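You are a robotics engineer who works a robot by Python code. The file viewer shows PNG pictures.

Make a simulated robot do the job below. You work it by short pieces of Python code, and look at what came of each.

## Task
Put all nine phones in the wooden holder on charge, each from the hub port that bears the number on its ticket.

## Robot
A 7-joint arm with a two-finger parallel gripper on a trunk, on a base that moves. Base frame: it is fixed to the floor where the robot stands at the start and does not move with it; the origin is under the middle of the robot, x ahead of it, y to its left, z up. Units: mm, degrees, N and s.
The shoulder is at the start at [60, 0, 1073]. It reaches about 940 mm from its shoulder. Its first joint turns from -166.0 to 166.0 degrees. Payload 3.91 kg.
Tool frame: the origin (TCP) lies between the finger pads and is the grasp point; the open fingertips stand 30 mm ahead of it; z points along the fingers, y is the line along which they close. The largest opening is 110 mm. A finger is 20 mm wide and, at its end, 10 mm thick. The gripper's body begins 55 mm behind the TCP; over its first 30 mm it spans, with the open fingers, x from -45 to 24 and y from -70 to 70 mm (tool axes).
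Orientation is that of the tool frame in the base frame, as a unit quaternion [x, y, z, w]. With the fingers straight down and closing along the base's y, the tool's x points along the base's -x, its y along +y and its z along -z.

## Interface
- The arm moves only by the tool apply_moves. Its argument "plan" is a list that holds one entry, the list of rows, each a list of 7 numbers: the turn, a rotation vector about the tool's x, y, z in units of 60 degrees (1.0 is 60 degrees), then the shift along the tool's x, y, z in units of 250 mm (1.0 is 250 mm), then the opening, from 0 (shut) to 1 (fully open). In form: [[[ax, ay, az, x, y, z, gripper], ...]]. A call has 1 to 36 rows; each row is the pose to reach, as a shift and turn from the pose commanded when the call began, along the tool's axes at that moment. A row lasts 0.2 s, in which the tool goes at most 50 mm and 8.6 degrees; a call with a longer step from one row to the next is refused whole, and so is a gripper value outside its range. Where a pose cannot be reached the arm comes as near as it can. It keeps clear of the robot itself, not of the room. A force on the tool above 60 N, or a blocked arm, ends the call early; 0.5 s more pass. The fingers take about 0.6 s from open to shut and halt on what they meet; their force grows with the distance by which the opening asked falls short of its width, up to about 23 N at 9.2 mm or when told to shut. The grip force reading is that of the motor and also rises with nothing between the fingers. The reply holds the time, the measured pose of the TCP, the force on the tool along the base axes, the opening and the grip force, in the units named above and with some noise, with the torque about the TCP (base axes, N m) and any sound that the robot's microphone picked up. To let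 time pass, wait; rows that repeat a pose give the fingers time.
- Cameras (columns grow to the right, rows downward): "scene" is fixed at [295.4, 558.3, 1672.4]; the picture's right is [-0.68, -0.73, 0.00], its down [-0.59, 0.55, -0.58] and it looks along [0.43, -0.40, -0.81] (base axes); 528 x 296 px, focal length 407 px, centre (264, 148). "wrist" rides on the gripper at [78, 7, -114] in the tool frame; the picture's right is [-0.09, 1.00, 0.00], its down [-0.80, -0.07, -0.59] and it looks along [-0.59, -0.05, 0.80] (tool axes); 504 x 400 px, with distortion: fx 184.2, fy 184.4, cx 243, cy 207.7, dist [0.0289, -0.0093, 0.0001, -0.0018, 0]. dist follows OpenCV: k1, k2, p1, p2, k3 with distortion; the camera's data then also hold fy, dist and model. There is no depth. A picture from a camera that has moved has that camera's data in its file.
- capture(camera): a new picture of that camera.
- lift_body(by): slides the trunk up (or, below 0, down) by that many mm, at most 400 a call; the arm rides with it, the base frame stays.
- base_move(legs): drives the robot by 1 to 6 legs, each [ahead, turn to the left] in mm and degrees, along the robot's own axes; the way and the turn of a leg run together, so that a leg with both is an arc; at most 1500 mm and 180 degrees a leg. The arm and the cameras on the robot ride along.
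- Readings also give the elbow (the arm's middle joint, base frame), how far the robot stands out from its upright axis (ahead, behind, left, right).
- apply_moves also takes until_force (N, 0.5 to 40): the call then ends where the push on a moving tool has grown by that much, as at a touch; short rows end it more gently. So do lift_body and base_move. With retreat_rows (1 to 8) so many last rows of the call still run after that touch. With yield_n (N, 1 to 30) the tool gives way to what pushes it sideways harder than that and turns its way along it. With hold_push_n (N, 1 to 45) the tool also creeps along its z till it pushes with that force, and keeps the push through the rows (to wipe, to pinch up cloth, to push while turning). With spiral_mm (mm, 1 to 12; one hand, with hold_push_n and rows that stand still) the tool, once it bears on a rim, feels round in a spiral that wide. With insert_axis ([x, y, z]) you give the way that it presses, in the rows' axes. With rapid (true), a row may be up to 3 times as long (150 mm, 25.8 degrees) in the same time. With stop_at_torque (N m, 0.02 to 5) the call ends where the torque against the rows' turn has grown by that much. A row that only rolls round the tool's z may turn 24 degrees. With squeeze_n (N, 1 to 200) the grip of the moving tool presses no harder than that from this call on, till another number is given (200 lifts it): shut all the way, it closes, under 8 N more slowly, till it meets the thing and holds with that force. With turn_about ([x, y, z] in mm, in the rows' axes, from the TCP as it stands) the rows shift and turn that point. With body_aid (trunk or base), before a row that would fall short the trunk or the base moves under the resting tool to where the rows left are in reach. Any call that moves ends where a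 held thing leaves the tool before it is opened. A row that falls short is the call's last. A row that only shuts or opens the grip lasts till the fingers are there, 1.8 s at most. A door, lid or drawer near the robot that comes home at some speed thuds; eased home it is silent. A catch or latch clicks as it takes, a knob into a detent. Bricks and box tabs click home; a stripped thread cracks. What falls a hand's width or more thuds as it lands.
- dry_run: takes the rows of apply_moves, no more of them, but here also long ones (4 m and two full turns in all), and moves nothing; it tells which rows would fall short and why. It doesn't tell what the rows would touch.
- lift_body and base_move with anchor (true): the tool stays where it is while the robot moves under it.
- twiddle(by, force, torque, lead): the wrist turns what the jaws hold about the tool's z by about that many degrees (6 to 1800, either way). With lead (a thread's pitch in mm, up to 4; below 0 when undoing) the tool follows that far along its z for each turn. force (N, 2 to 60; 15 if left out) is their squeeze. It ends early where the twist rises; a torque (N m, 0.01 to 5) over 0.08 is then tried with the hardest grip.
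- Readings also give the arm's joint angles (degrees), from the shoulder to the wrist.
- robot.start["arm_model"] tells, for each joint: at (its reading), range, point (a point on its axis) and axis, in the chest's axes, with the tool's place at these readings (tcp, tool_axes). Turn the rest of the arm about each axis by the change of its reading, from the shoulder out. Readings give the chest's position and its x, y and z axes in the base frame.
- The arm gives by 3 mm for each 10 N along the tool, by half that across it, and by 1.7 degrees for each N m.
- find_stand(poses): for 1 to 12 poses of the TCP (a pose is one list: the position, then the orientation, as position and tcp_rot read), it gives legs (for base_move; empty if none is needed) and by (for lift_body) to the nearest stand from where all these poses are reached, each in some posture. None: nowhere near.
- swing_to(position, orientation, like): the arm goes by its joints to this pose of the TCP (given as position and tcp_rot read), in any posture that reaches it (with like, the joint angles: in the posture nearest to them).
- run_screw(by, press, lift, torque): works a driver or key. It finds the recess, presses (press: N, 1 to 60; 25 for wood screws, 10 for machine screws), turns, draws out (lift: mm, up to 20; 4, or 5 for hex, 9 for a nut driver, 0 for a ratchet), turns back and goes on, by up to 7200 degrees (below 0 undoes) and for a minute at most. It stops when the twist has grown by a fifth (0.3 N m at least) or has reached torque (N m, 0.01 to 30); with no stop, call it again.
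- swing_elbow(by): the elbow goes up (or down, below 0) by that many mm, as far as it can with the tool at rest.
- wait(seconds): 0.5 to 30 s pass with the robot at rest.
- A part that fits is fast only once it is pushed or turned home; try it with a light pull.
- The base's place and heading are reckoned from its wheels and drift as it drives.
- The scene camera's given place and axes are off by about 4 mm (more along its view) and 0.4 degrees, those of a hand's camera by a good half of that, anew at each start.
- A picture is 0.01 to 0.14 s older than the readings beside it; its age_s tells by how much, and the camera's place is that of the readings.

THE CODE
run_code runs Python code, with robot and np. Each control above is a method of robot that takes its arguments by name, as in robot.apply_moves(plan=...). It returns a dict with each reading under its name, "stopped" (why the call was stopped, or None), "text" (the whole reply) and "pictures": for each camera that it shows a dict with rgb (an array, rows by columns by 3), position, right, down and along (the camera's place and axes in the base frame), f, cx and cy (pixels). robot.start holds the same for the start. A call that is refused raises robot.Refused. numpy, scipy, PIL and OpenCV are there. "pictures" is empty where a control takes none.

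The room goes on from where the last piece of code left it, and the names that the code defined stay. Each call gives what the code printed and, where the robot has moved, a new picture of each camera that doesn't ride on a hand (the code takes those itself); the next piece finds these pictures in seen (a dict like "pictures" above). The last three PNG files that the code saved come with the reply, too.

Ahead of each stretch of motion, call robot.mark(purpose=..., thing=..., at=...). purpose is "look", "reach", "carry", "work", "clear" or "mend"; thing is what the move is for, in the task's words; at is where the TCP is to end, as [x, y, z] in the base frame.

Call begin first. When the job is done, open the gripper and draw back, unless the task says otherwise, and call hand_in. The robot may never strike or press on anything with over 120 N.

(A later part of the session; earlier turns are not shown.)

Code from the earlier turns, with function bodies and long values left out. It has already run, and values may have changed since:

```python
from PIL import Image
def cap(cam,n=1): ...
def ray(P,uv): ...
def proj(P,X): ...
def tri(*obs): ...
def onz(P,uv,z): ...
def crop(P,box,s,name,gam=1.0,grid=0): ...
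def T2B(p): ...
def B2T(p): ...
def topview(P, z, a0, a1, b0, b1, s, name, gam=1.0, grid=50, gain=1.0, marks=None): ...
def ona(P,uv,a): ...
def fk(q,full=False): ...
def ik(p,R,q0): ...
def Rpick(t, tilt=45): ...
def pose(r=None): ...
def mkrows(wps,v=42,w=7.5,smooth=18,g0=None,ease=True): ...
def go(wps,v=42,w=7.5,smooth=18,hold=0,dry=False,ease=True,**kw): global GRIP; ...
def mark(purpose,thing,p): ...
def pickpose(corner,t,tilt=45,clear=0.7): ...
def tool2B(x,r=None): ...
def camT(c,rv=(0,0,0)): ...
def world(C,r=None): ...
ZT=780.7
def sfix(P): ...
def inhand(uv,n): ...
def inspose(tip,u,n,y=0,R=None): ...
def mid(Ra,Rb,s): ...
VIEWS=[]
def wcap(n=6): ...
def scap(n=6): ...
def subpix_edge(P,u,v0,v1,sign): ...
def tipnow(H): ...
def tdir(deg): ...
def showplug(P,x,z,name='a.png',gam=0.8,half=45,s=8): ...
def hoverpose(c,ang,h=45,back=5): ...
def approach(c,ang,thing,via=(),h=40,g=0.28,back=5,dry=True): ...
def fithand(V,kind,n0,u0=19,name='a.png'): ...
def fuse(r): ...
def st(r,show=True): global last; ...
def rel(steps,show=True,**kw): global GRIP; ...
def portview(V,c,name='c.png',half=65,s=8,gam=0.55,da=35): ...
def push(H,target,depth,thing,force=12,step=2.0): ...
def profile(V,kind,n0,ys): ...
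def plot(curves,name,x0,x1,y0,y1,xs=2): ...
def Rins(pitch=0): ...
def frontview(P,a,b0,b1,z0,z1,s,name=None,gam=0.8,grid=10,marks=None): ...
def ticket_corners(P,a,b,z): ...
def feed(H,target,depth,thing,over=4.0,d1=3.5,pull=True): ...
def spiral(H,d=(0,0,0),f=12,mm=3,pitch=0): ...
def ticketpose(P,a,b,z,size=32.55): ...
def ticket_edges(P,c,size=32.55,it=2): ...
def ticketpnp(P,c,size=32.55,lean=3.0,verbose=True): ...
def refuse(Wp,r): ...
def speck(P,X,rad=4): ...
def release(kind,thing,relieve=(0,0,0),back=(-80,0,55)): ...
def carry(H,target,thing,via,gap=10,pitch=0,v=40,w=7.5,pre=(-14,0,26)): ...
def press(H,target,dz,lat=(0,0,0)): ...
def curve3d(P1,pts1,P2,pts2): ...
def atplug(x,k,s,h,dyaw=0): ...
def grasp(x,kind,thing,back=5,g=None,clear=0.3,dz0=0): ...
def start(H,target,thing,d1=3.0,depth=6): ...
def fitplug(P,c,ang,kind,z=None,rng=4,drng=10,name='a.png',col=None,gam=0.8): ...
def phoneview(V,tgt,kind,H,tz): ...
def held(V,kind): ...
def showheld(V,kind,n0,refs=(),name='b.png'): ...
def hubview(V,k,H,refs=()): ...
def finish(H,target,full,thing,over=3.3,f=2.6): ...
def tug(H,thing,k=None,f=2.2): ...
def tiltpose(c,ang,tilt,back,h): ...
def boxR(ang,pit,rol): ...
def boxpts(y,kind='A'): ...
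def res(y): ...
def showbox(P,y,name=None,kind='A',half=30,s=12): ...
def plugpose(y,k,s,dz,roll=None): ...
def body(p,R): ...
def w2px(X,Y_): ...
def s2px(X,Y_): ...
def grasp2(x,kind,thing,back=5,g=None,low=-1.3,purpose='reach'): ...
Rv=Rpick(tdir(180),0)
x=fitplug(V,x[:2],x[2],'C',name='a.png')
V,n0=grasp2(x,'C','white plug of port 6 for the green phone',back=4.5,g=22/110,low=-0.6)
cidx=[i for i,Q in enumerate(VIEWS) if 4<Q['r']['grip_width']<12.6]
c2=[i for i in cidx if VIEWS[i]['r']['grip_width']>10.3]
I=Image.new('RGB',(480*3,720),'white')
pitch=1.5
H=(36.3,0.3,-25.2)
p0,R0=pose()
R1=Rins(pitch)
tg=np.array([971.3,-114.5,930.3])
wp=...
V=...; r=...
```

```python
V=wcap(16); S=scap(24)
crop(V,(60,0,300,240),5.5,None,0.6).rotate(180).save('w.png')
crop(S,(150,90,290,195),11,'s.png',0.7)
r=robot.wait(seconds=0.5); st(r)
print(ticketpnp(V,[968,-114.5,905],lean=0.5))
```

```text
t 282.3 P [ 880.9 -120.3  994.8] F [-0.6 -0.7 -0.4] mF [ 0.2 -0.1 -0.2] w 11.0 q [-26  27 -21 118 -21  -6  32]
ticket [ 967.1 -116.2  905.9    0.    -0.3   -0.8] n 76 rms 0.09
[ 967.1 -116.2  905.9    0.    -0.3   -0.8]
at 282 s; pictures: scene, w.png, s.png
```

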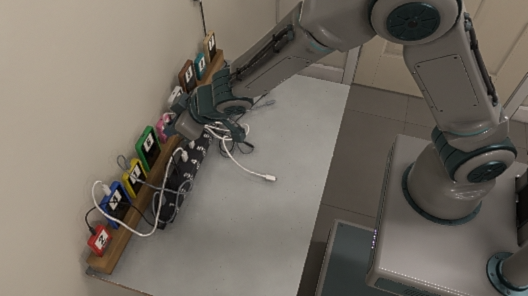

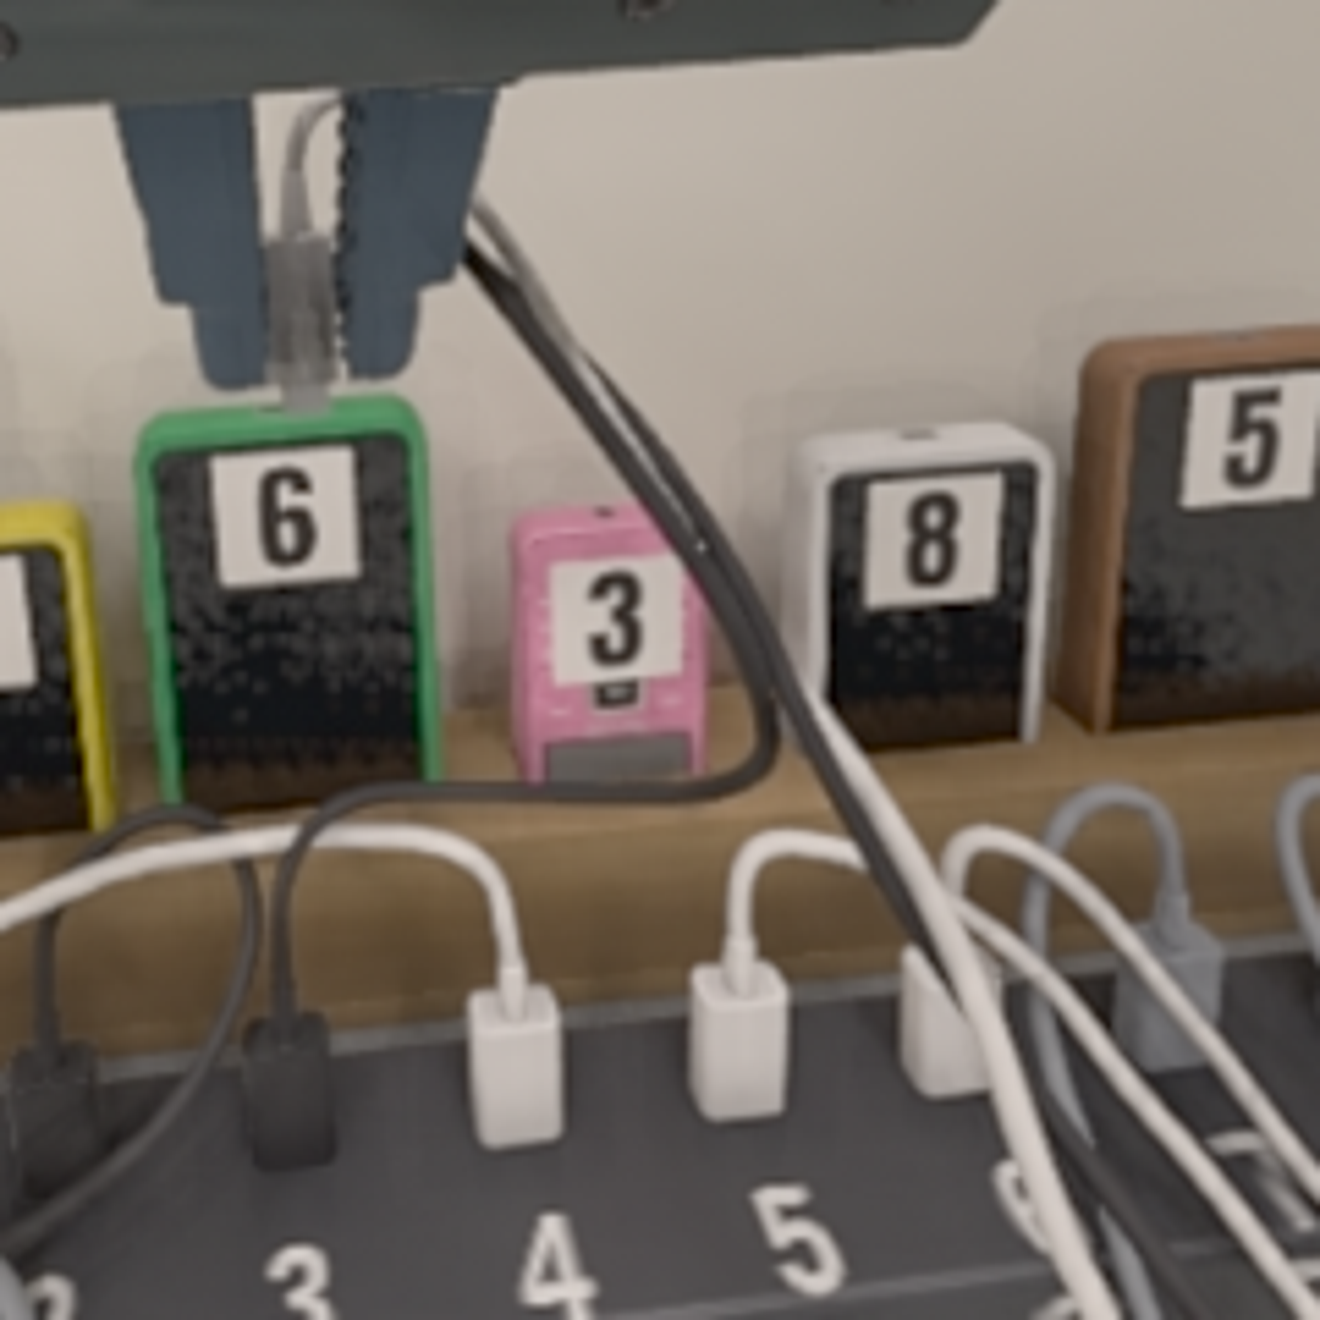

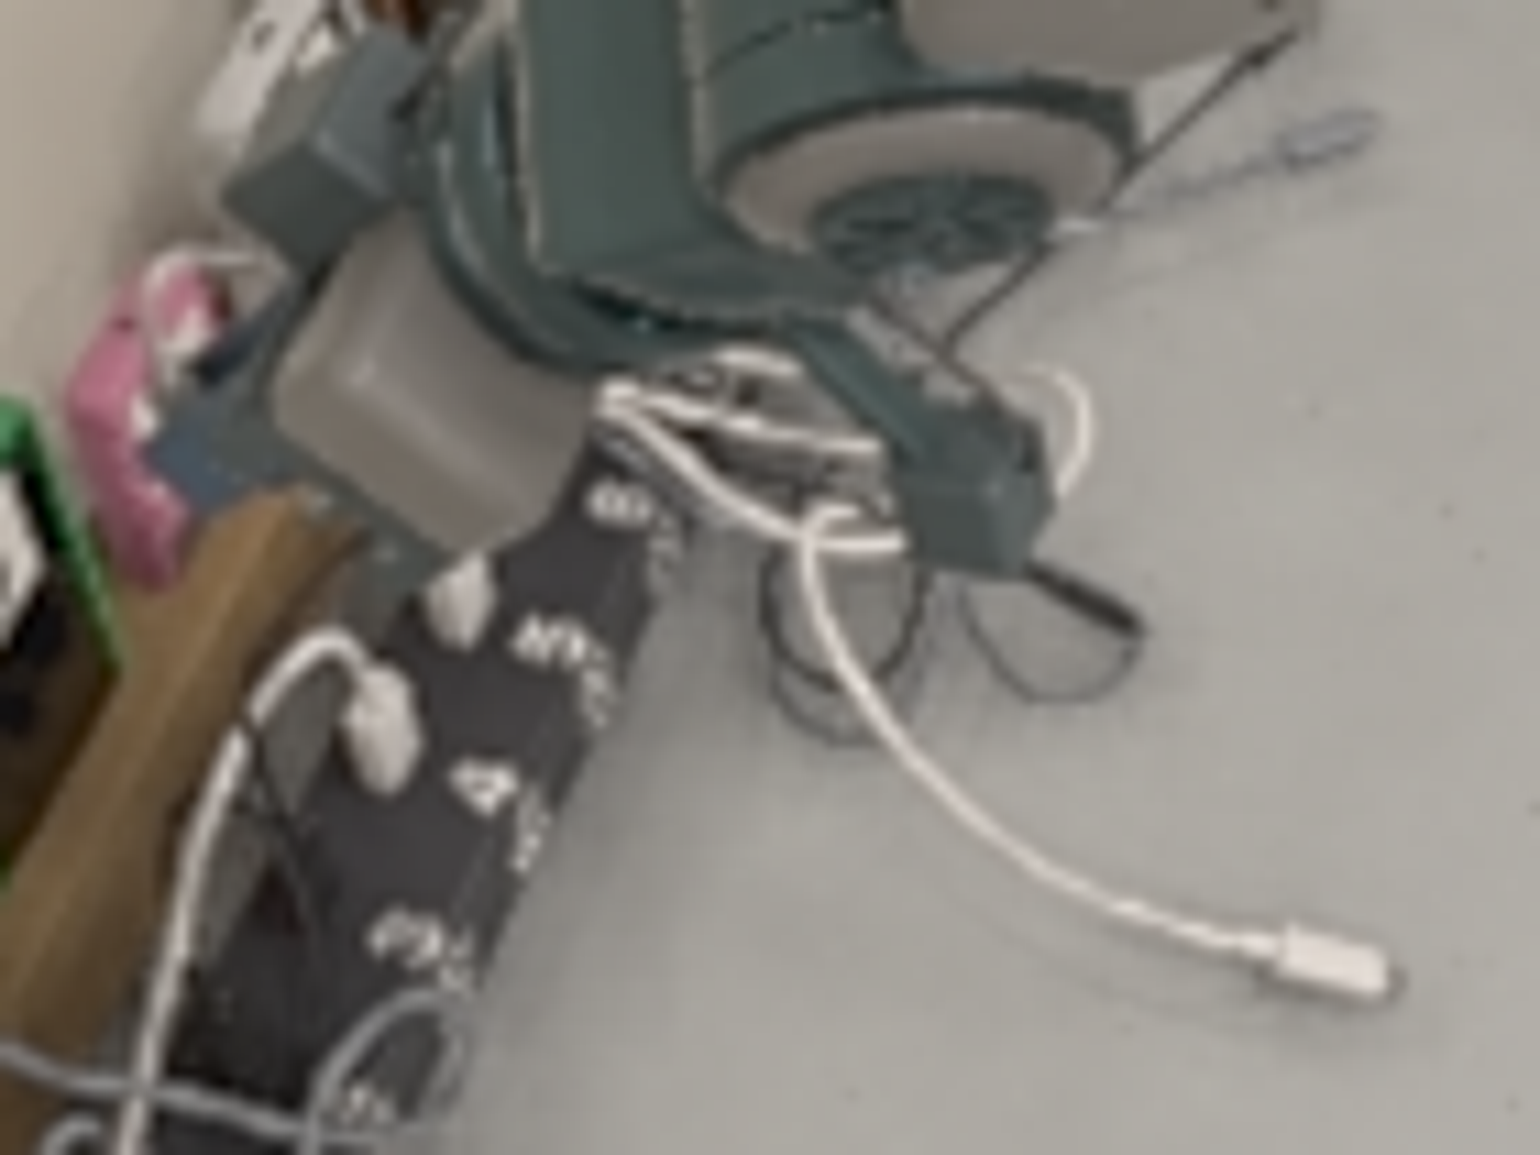

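```python
tg=np.array([970.6,-115.6,930.3])
V=carry(H,tg,'white plug of port 6 to the green phone',[],gap=7,pitch=pitch,pre=(-16,0,14),v=24)
print(phoneview(V,tg,'C',H,905)); crop(V,(0,0,504,400),2.5,'w.png',0.7)
```

```text
5 every row is in reach
t 283.7 P [ 945.3 -115.1  974. ] F [ 0.  -1.  -0.3] mF None w 11.0 q [-19  35 -14 105 -22  -3  32]
tip [ 969.5 -115.   937.1]
ticket [ 968.2 -116.   904.8   -0.1   -0.    -0.1] n 76 rms 0.07
[ 968.2 -116.   904.8   -0.1   -0.    -0.1]
at 284 s; pictures: scene, b.png, w.png
```

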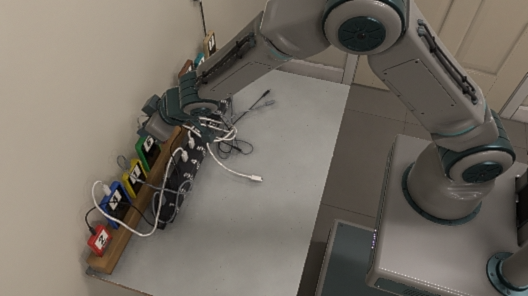

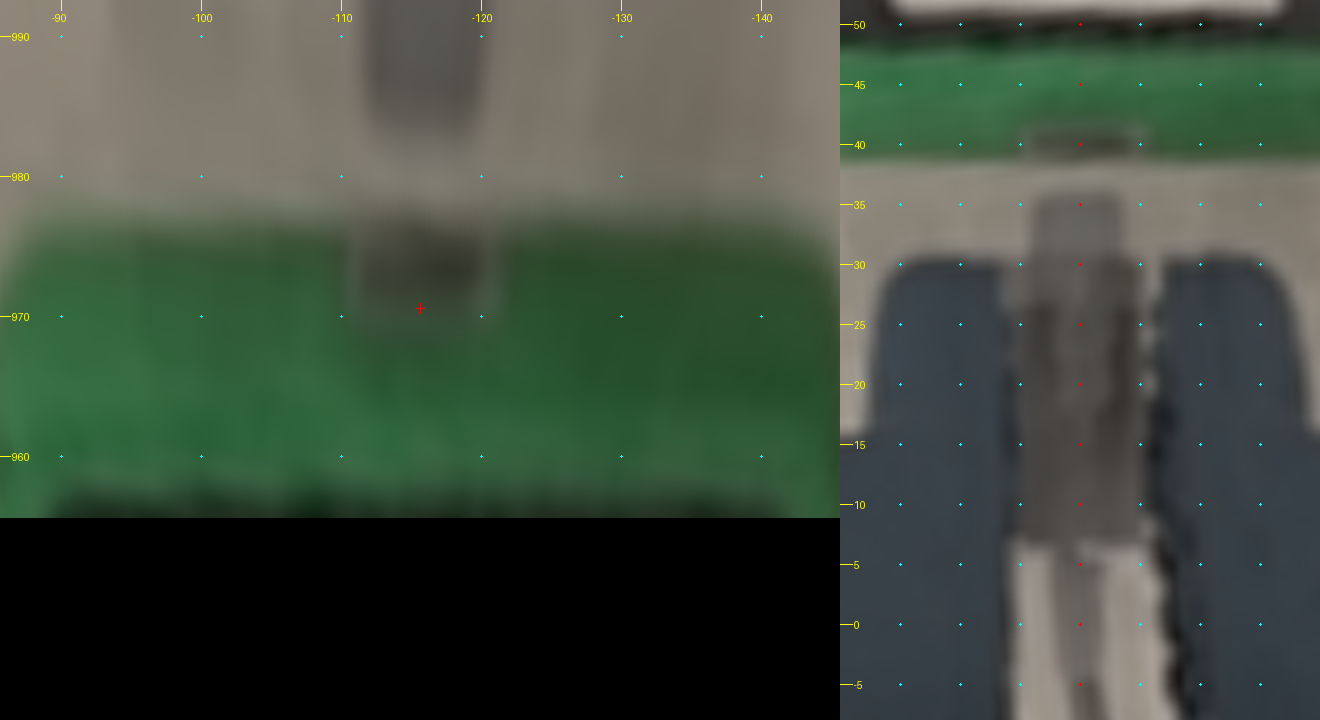

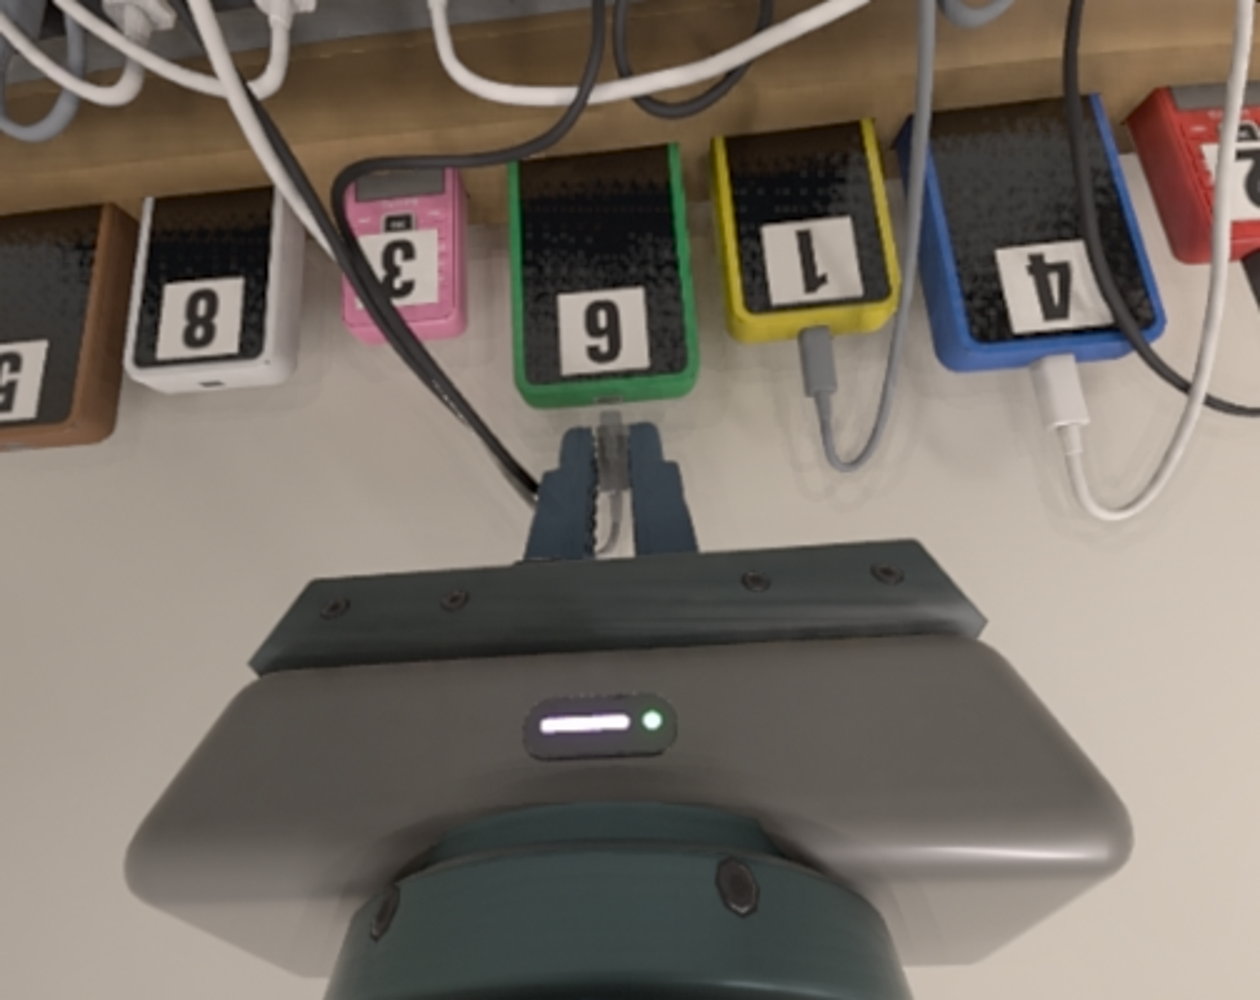

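```python
H=(36.2,0.2,-25.1); tg=np.array([971.0,-115.9,930.3])
dep=start(H,tg,'white plug into the green phone',depth=6)
V=wcap(6); crop(V,(205,135,285,205),10,'a.png',0.7,5)
```

```text
t 285.0 P [ 946.2 -116.3  966.2] F [0.7 0.8 4.4] mF [0.  0.  5.2] w 11.0 q [-19  36 -14 105 -22  -4  32]
start: tip [ 970.6 -116.1  929.4] depth 0.9
at 285 s; pictures: scene, a.png
```

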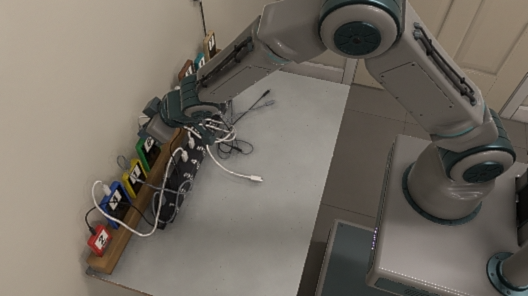

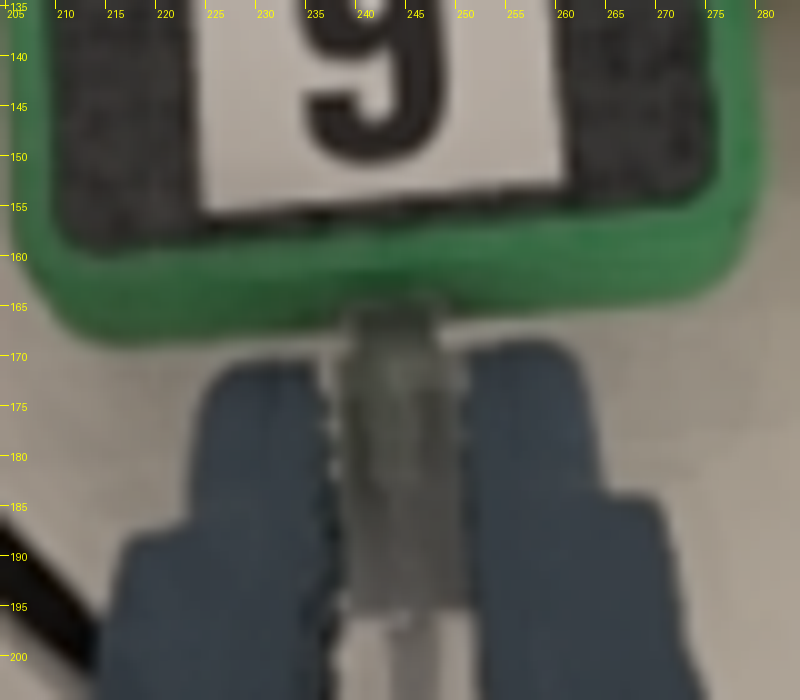

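```python
F=B2T(last['mean force'])
r=press(H,tg,7.2,lat=[F[0]*.25,F[1]*.25,0]); Vp=wcap(6)
if 'snap' in r['text']:
    F=B2T(last['mean force']); z0=tipnow(H)[2]; dz=F[2]/2.6+0.6
    mark('work','light pull on the white plug in the green phone',pose()[0]+[0,0,0.5]); d=np.array([0.1*dz,0,dz])
    r=rel([(d*.6,0),(d,0),(d,0),(d,0)]); F=B2T(r['mean force']); print('rose',tipnow(H)[2]-z0)
V=wcap(6)
I=Image.new('RGB',(1280,560));I.paste(crop(Vp,(205,135,285,205),8,None,0.7,5),(0,0));I.paste(crop(V,(205,135,285,205),8,None,0.7,5),(640,0));I.save('a.png')
```

```text
t 286.1 P [ 945.8 -116.7  960.9] F [ 0.1 -0.   9. ] mF [ 0.2 -0.1  8.1] w 11.0 q [-20  37 -15 105 -21  -6  32]
    ['heard: snap']
pressed: tip [ 970.4 -116.5  924.3] depth 6.0
t 287.0 P [ 946.5 -116.4  961.8] F [0.7 0.3 3.1] mF [-0.2  0.1  2.1] w 11.0 q [-19  37 -15 105 -21  -5  32]
rose 0.6886780106614196
at 287 s; pictures: scene, a.png
```

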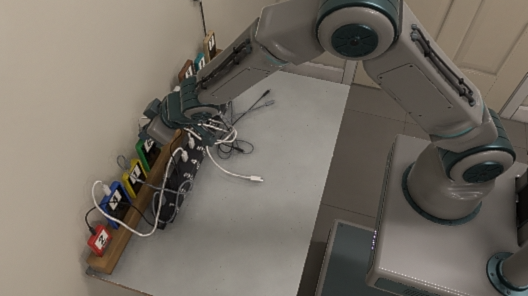

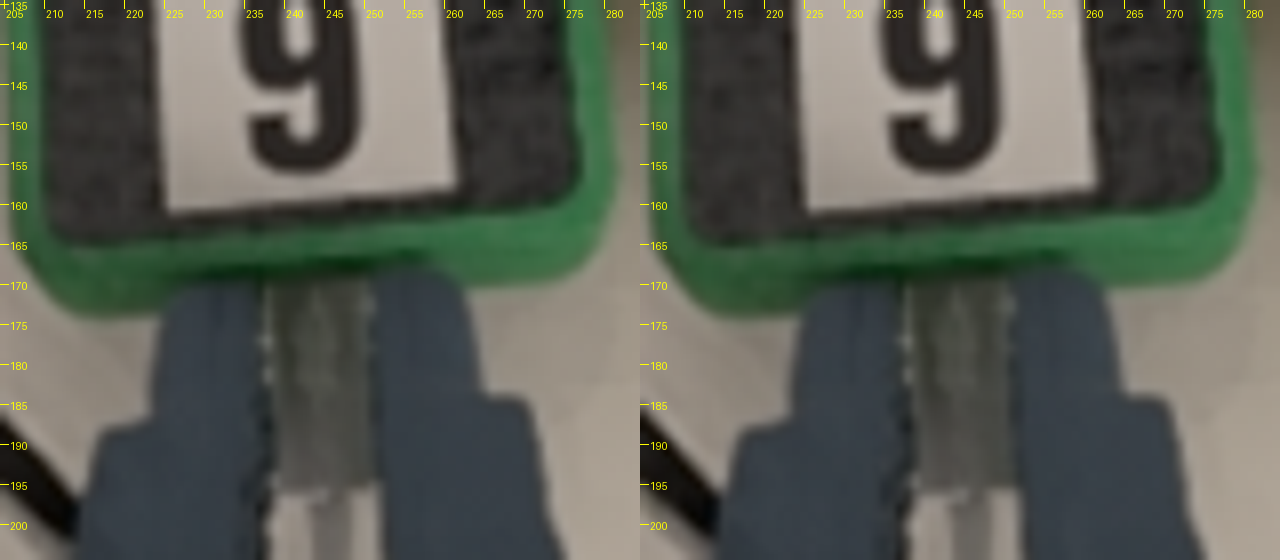

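```python
z0=tipnow(H)[2]; r=rel([((0.15,0,1.6),0)]*3); F=B2T(r['mean force']); print('rose',tipnow(H)[2]-z0)
V=wcap(6)
I=Image.new('RGB',(1280,560));I.paste(crop(Vp,(205,135,285,205),8,None,0.7,5),(0,0));I.paste(crop(V,(205,135,285,205),8,None,0.7,5),(640,0));I.save('a.png')
S=scap(16); crop(S,(170,80,300,195),11,'s.png',0.7)
```

```text
t 287.7 P [ 946.3 -115.6  962. ] F [ 0.1 -0.4 -2.2] mF [-0.2 -0.3 -1.9] w 11.0 q [-19  37 -14 105 -21  -4  32]
rose 0.014919041556936463
at 288 s; pictures: scene, a.png, s.png
```

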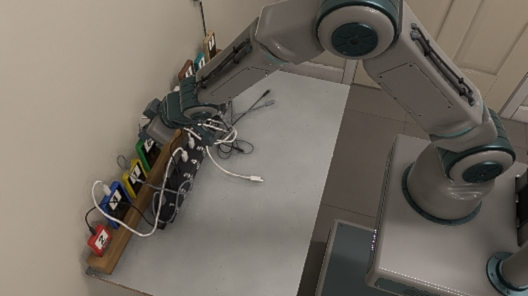

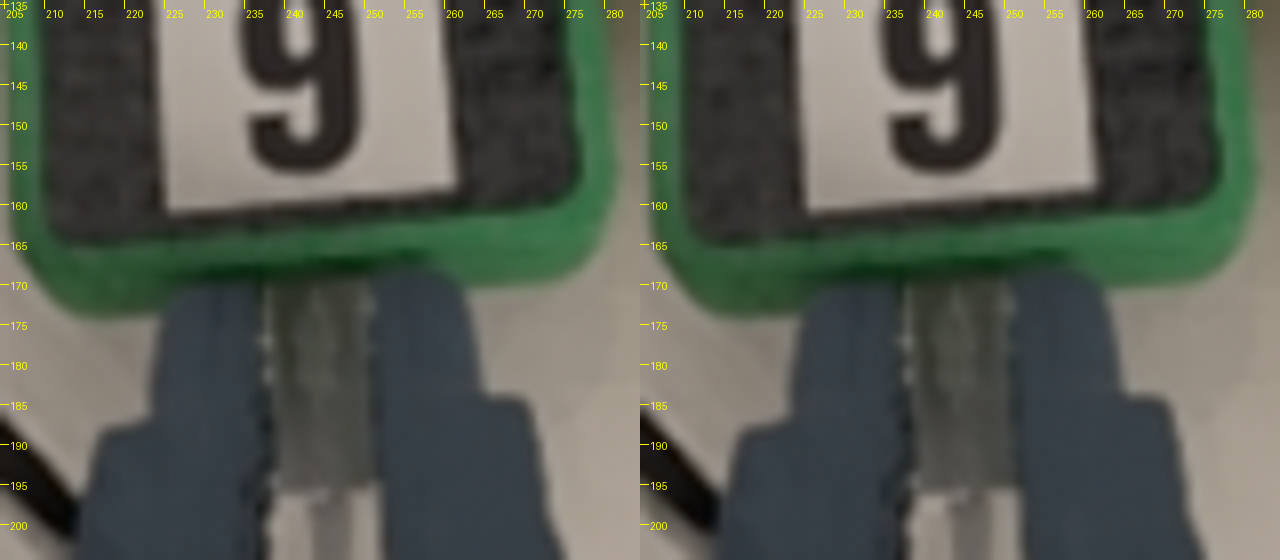

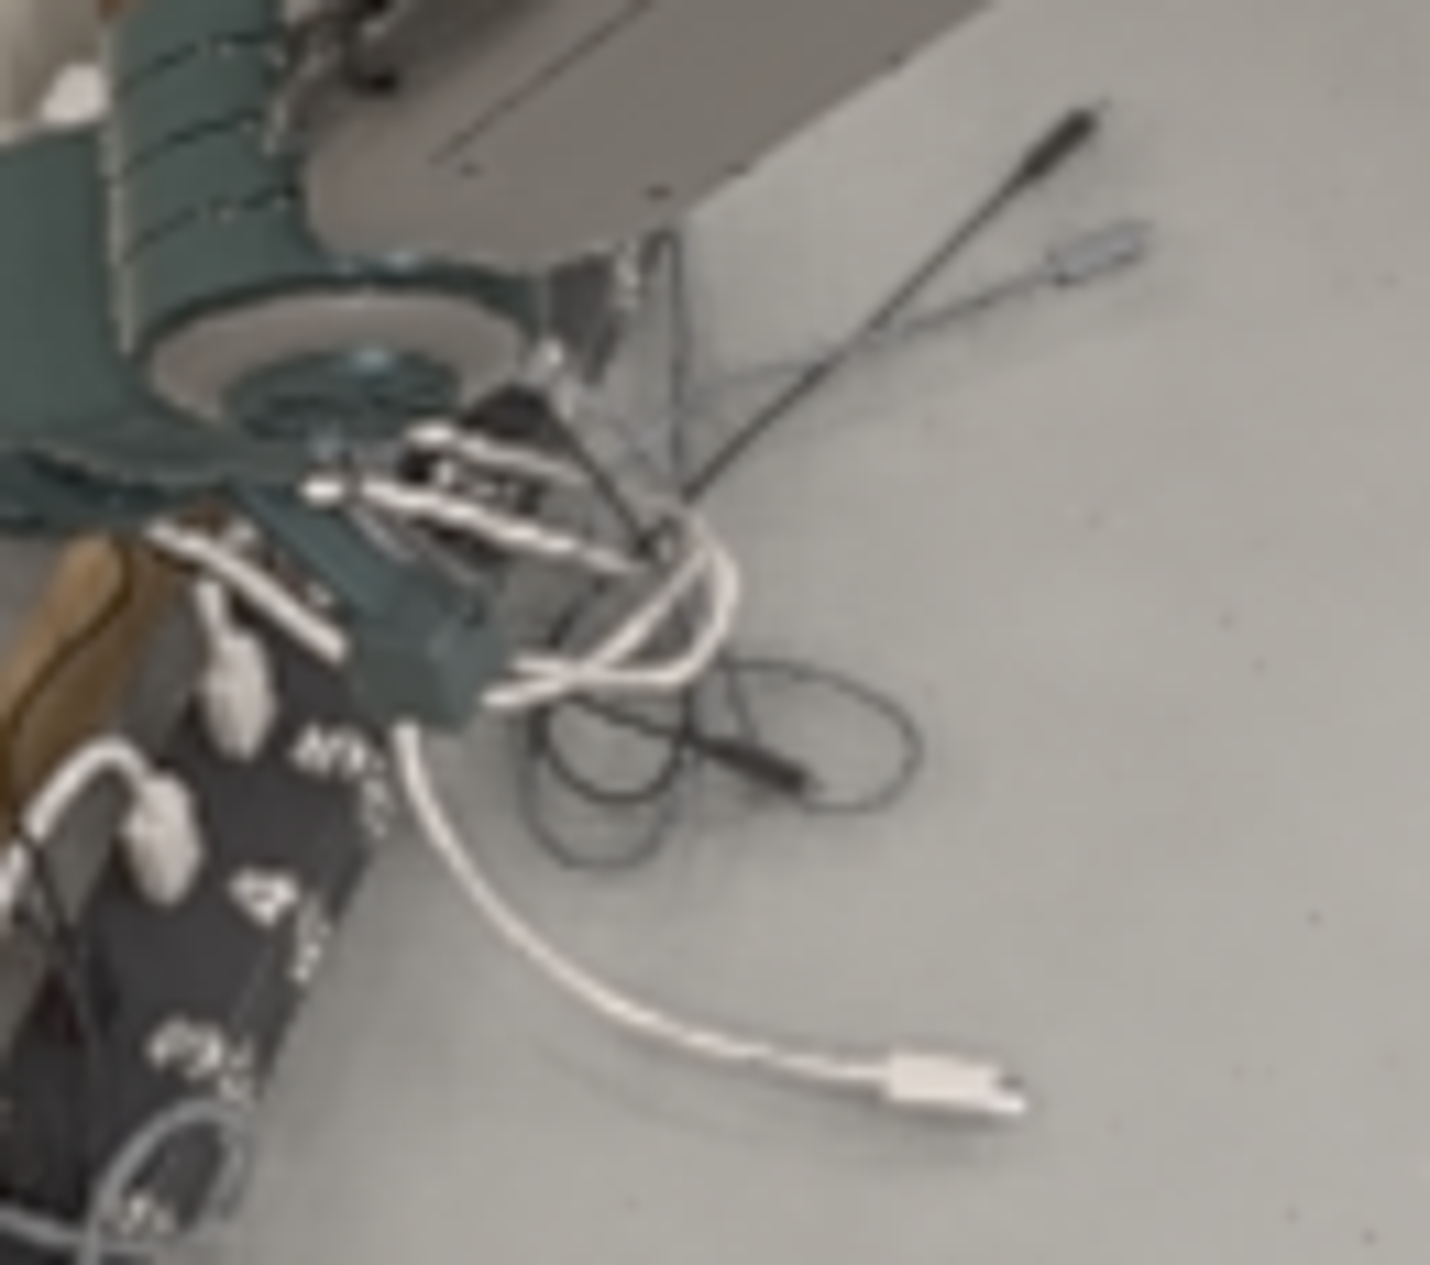

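```python
wp=release('C','white plug in the green phone',(0,0,F[2]/2.5),(-140,-20,30))
p0,R0=pose(); g=wp[0][2]
go([(p0+[-34,0,20],R0,g),(p0+[-90,0,34],mid(R0,Rv,0.15),g),(p0+[-165,-25,10],mid(R0,Rv,0.55),g)],v=36)
V=wcap(12); S=scap(12)
crop(V,(0,0,504,400),2.8,None,0.7).rotate(180).save('w.png')
crop(S,(100,70,310,230),7,'s.png',0.7)
```

```text
t 290.3 P [ 780.1 -140.2  970.8] F [-0.9 -0.1  0.9] mF None w 25.9 q [  4  20  12 123 -18  19  21]
at 290 s; pictures: scene, w.png, s.png
```

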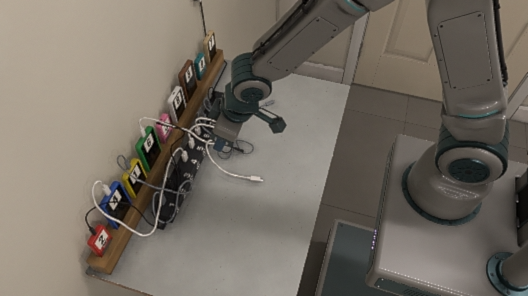

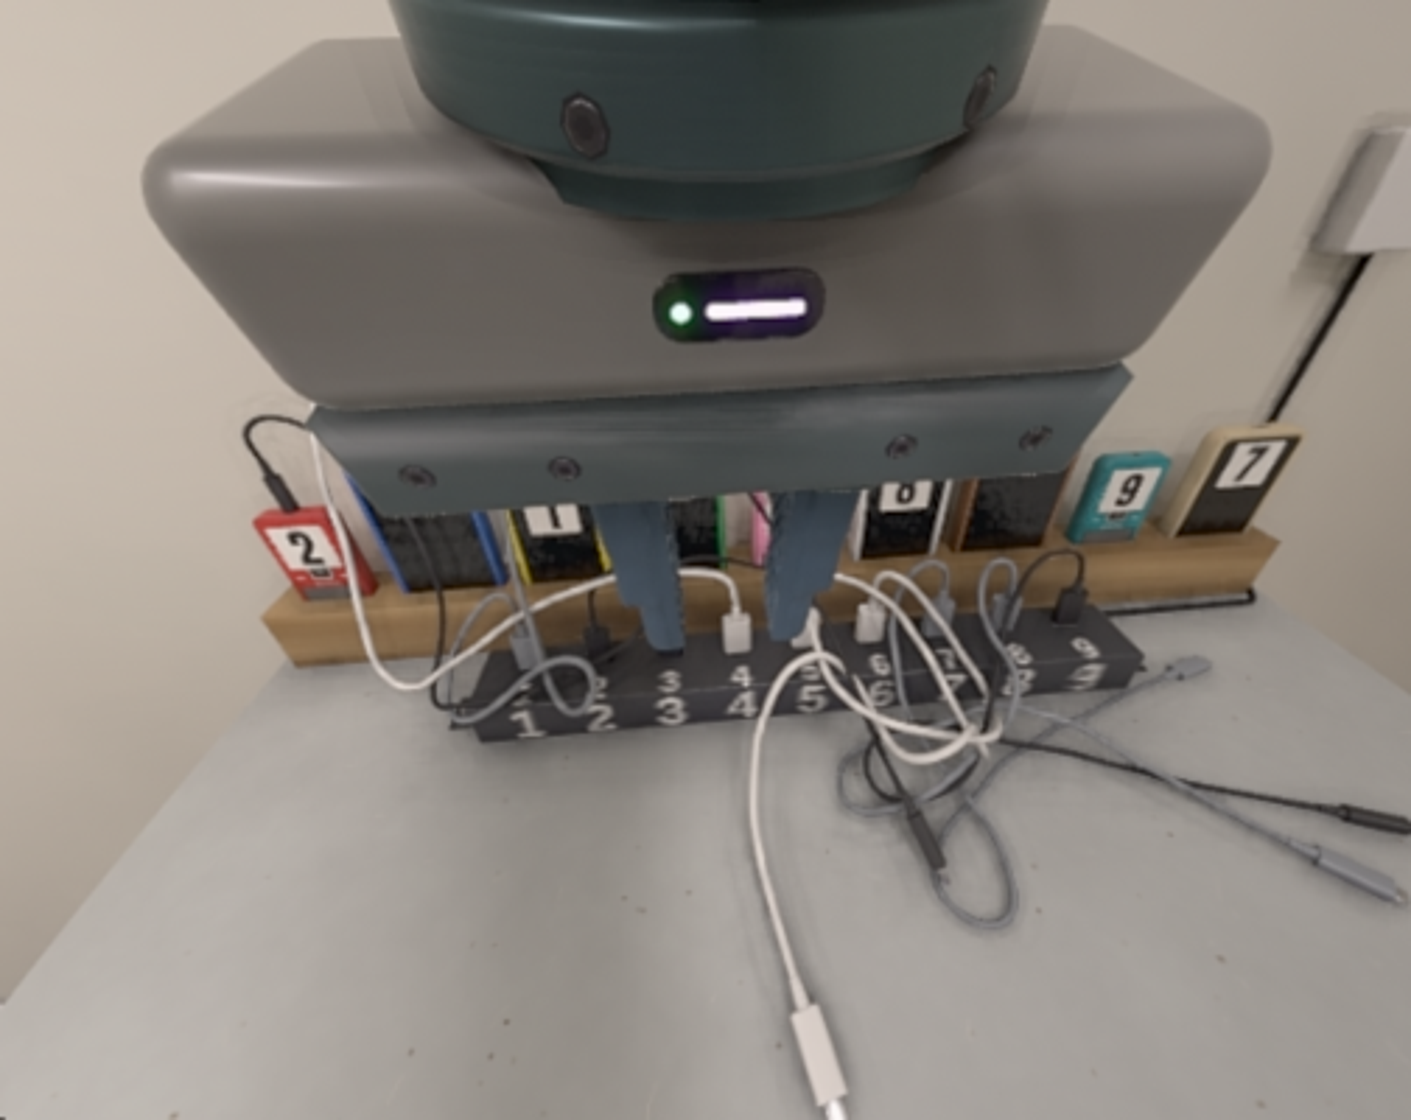

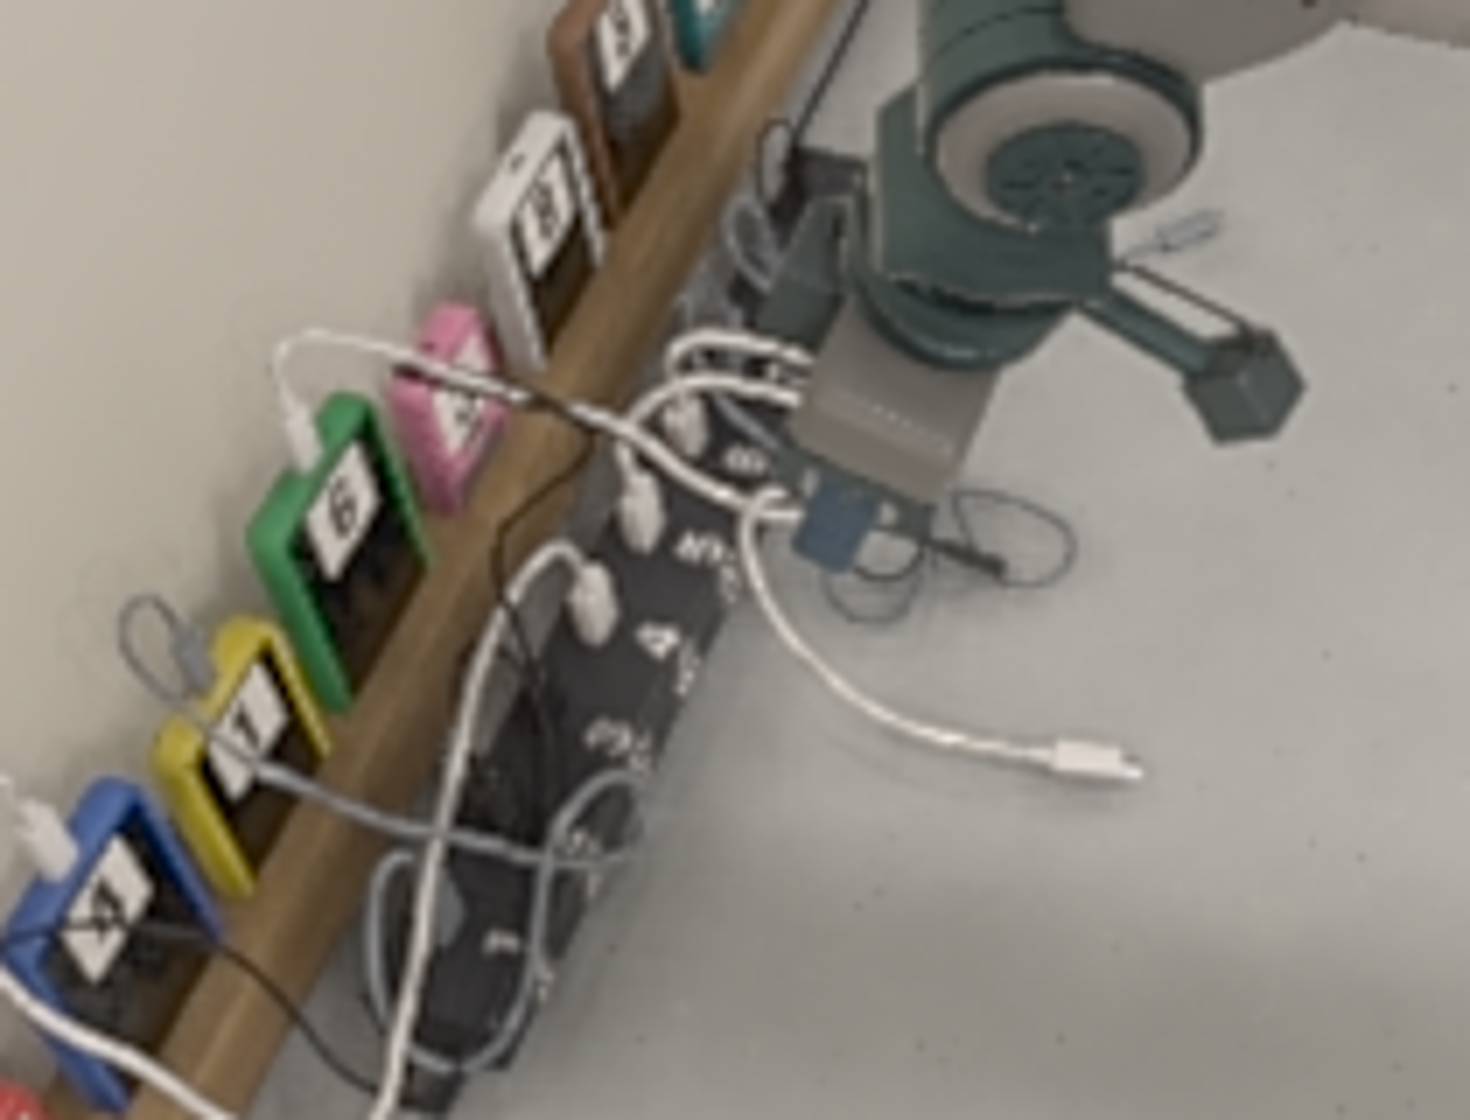

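```python
Vfar=V
crop(V,(130,50,240,190),9,'w.png',0.6,5)
crop(S,(195,120,275,195),14,'s.png',0.7,5)
print(B2T(V['position']),B2T(S['position']))
```

```text
[ 668.8 -134.7 1054.1] [ 541.1  343.6 1672.4]
at 290 s; pictures: w.png, s.png
```

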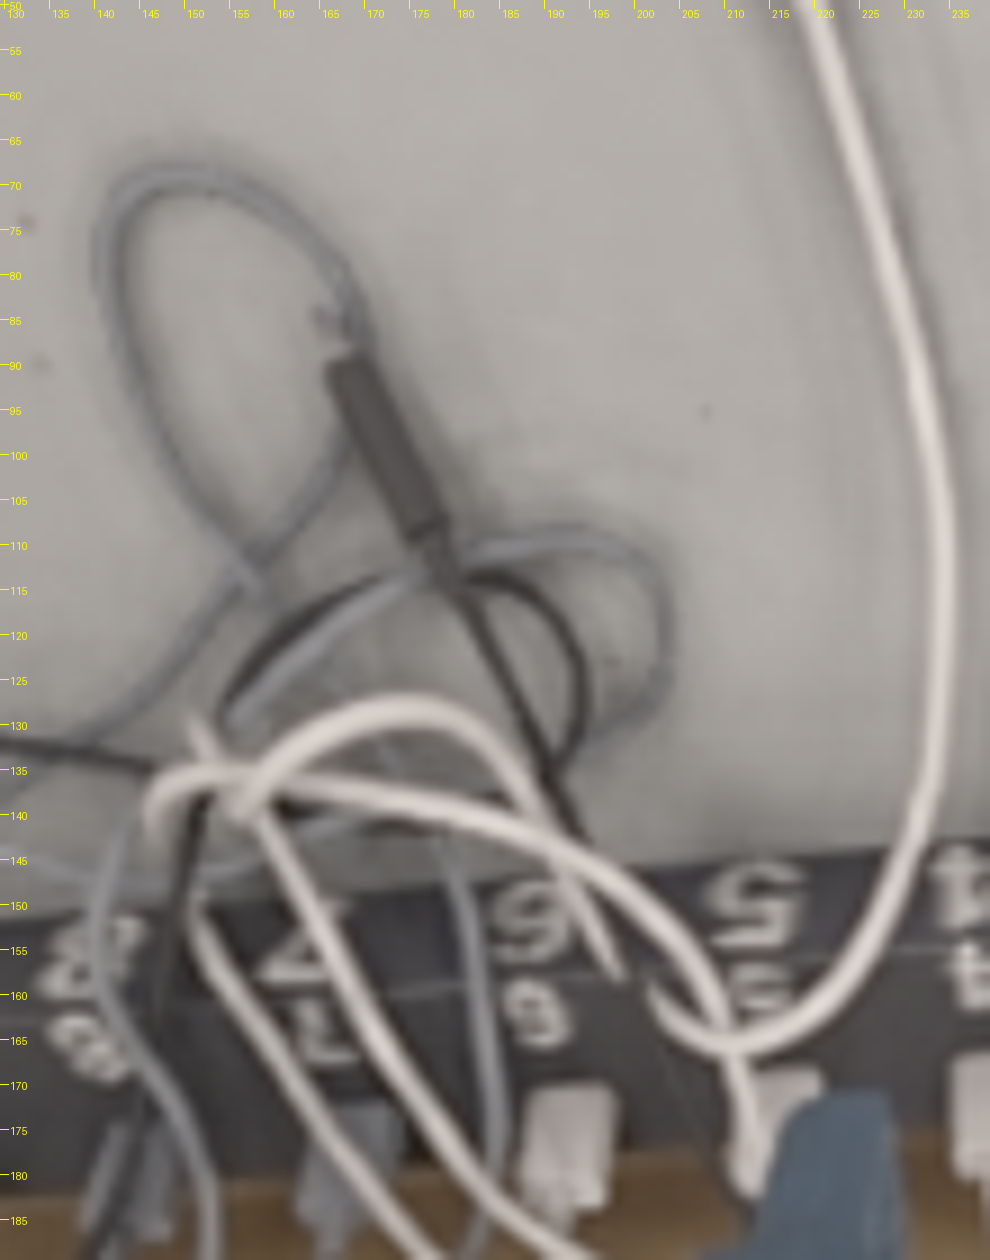

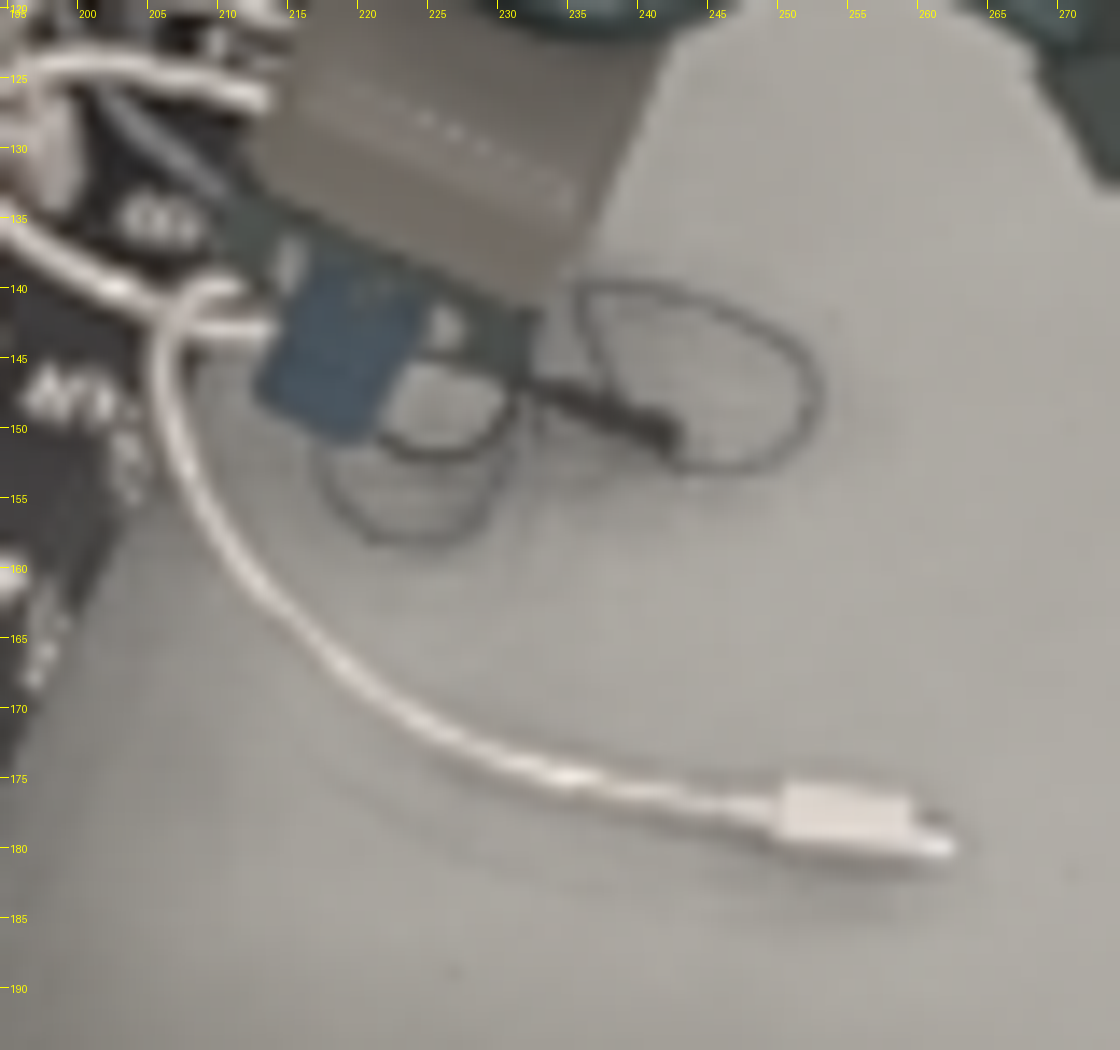

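```python
for n_,a_,b_ in [('front',(167.8,89.7),(242.8,150.8)),('rear',(177.3,108.7),(234,147.7)),('X3',(210.5,165.5),(206.5,142))]:
    X,e=tri((V,np.array(a_)),(S,np.array(b_))); print(n_,B2T(X),e)
def onzT(P,uv,z):
    d=B2T(P['position']+ray(P,np.array(uv,float)))-B2T(P['position']); o=B2T(P['position']); return o+d*(z-o[2])/d[2]
print('tip',onzT(V,(165.3,84.5),ZT+1))
for zf in (3,5,7):
    f=onzT(V,(167.8,89.7),ZT+zf)
    print(zf,f,[ (zr,round(np.linalg.norm(onzT(V,(177.3,108.7),ZT+zr)-f),1)) for zr in (4,8,12,16,20,24)], onzT(V,(177.3,108.7),ZT+zf+10))
W3w=[(219,52),(225,72),(231,90),(234.5,110),(234,130),(230,148),(222,160),(211,165.5)]
W3s=[(250,177.5),(235,175),(224,171),(214,163),(208,154),(206,145),(207,141),(211,140)]
curve3d(V,W3w,S,W3s)
x3=fitplug(V,(695,-158),165,'C',rng=10,drng=15,name='a.png')
```

```text
front [ 773.4 -229.5  800. ] [array([-0.1,  0.5]), array([0.1, 0.1])]
rear [ 794.8 -225.2  808.2] [array([-0.5,  1.9]), array([0.5, 0.8])]
X3 [ 854.  -192.   853.8] [array([-0.6,  0.9]), array([0.2, 0.6])]
tip [ 774.2 -236.7  781.7]
3 [ 779.6 -235.3  783.7] [(4, np.float64(24.9)), (8, np.float64(23.7)), (12, np.float64(23.4)), (16, np.float64(24.0)), (20, np.float64(25.4)), (24, np.float64(27.7))] [ 799.7 -228.8  793.7]
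5 [ 778.8 -234.6  785.7] [(4, np.float64(25.6)), (8, np.float64(24.0)), (12, np.float64(23.2)), (16, np.float64(23.4)), (20, np.float64(24.5)), (24, np.float64(26.4))] [ 798.7 -228.1  795.7]
7 [ 777.9 -233.8  787.7] [(4, np.float64(26.5)), (8, np.float64(24.5)), (12, np.float64(23.3)), (16, np.float64(23.0)), (20, np.float64(23.7)), (24, np.float64(25.2))] [ 797.7 -227.4  797.7]
(219, 52) [ 743.5 -159.4  794.3] 0.1
(225, 72) [ 761.4 -155.7  797.5] 0.0
(231, 90) [ 777.4 -150.8  806.5] 0.1
(234.5, 110) [ 797.2 -148.9  815.2] 0.0
(234, 130) [ 816.3 -152.   828.7] 0.1
(230, 148) [ 833.5 -159.8  843.2] 0.1
(222, 160) [ 845.5 -172.7  851.8] 0.3
(211, 165.5) [ 854.5 -190.6  851.6] 0.0
fit a,b,ang,w,l [ 706.1 -162.7  162.9   12.4   24.9] score 2.42
at 290 s; pictures: a.png
```

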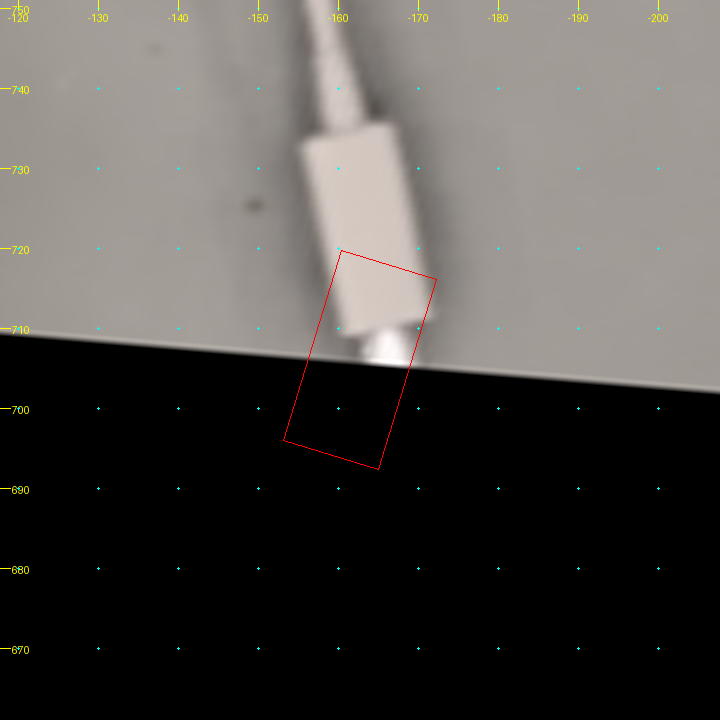

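```python
y=np.array([787,-230,ZT+13,-162,22,0.])
p,R=plugpose(y,-4.5,0,40); p0,R0=pose(); g=0.25
wp=[(np.array([768,-215,925]),mid(R0,R,0.7),g),(p,R,g)]
r=go(wp,dry=True); print(p); print(body(p,R)[[0,1,4,5]])
if 'every row is in reach' in r['text']:
    mark('reach','black pin plug of port 3 for the pink phone',p); go(wp)
    V=wcap(12); crop(V,(190,120,300,230),10,'w.png',0.6,5); crop(V,(0,0,504,400),2.5,'a.png',0.7)
    print(proj(V,T2B(y[:3])),B2T(V['position']))
```

```text
8 every row is in reach
[ 780.4 -232.1  860.5]
[[ 861.9 -279.3  893.6]
 [ 818.6 -146.1  893.6]
 [ 873.1 -275.6  921.2]
 [ 829.8 -142.5  921.2]]
t 292.3 P [ 780.3 -232.9  860.7] F [ 1.1 -0.3 -0.3] mF None w 27.1 q [ 13  49  15  94 -21  62  -5]
[247.4 193.4] [ 754.5 -234.6  997.4]
at 292 s; pictures: scene, w.png, a.png
```

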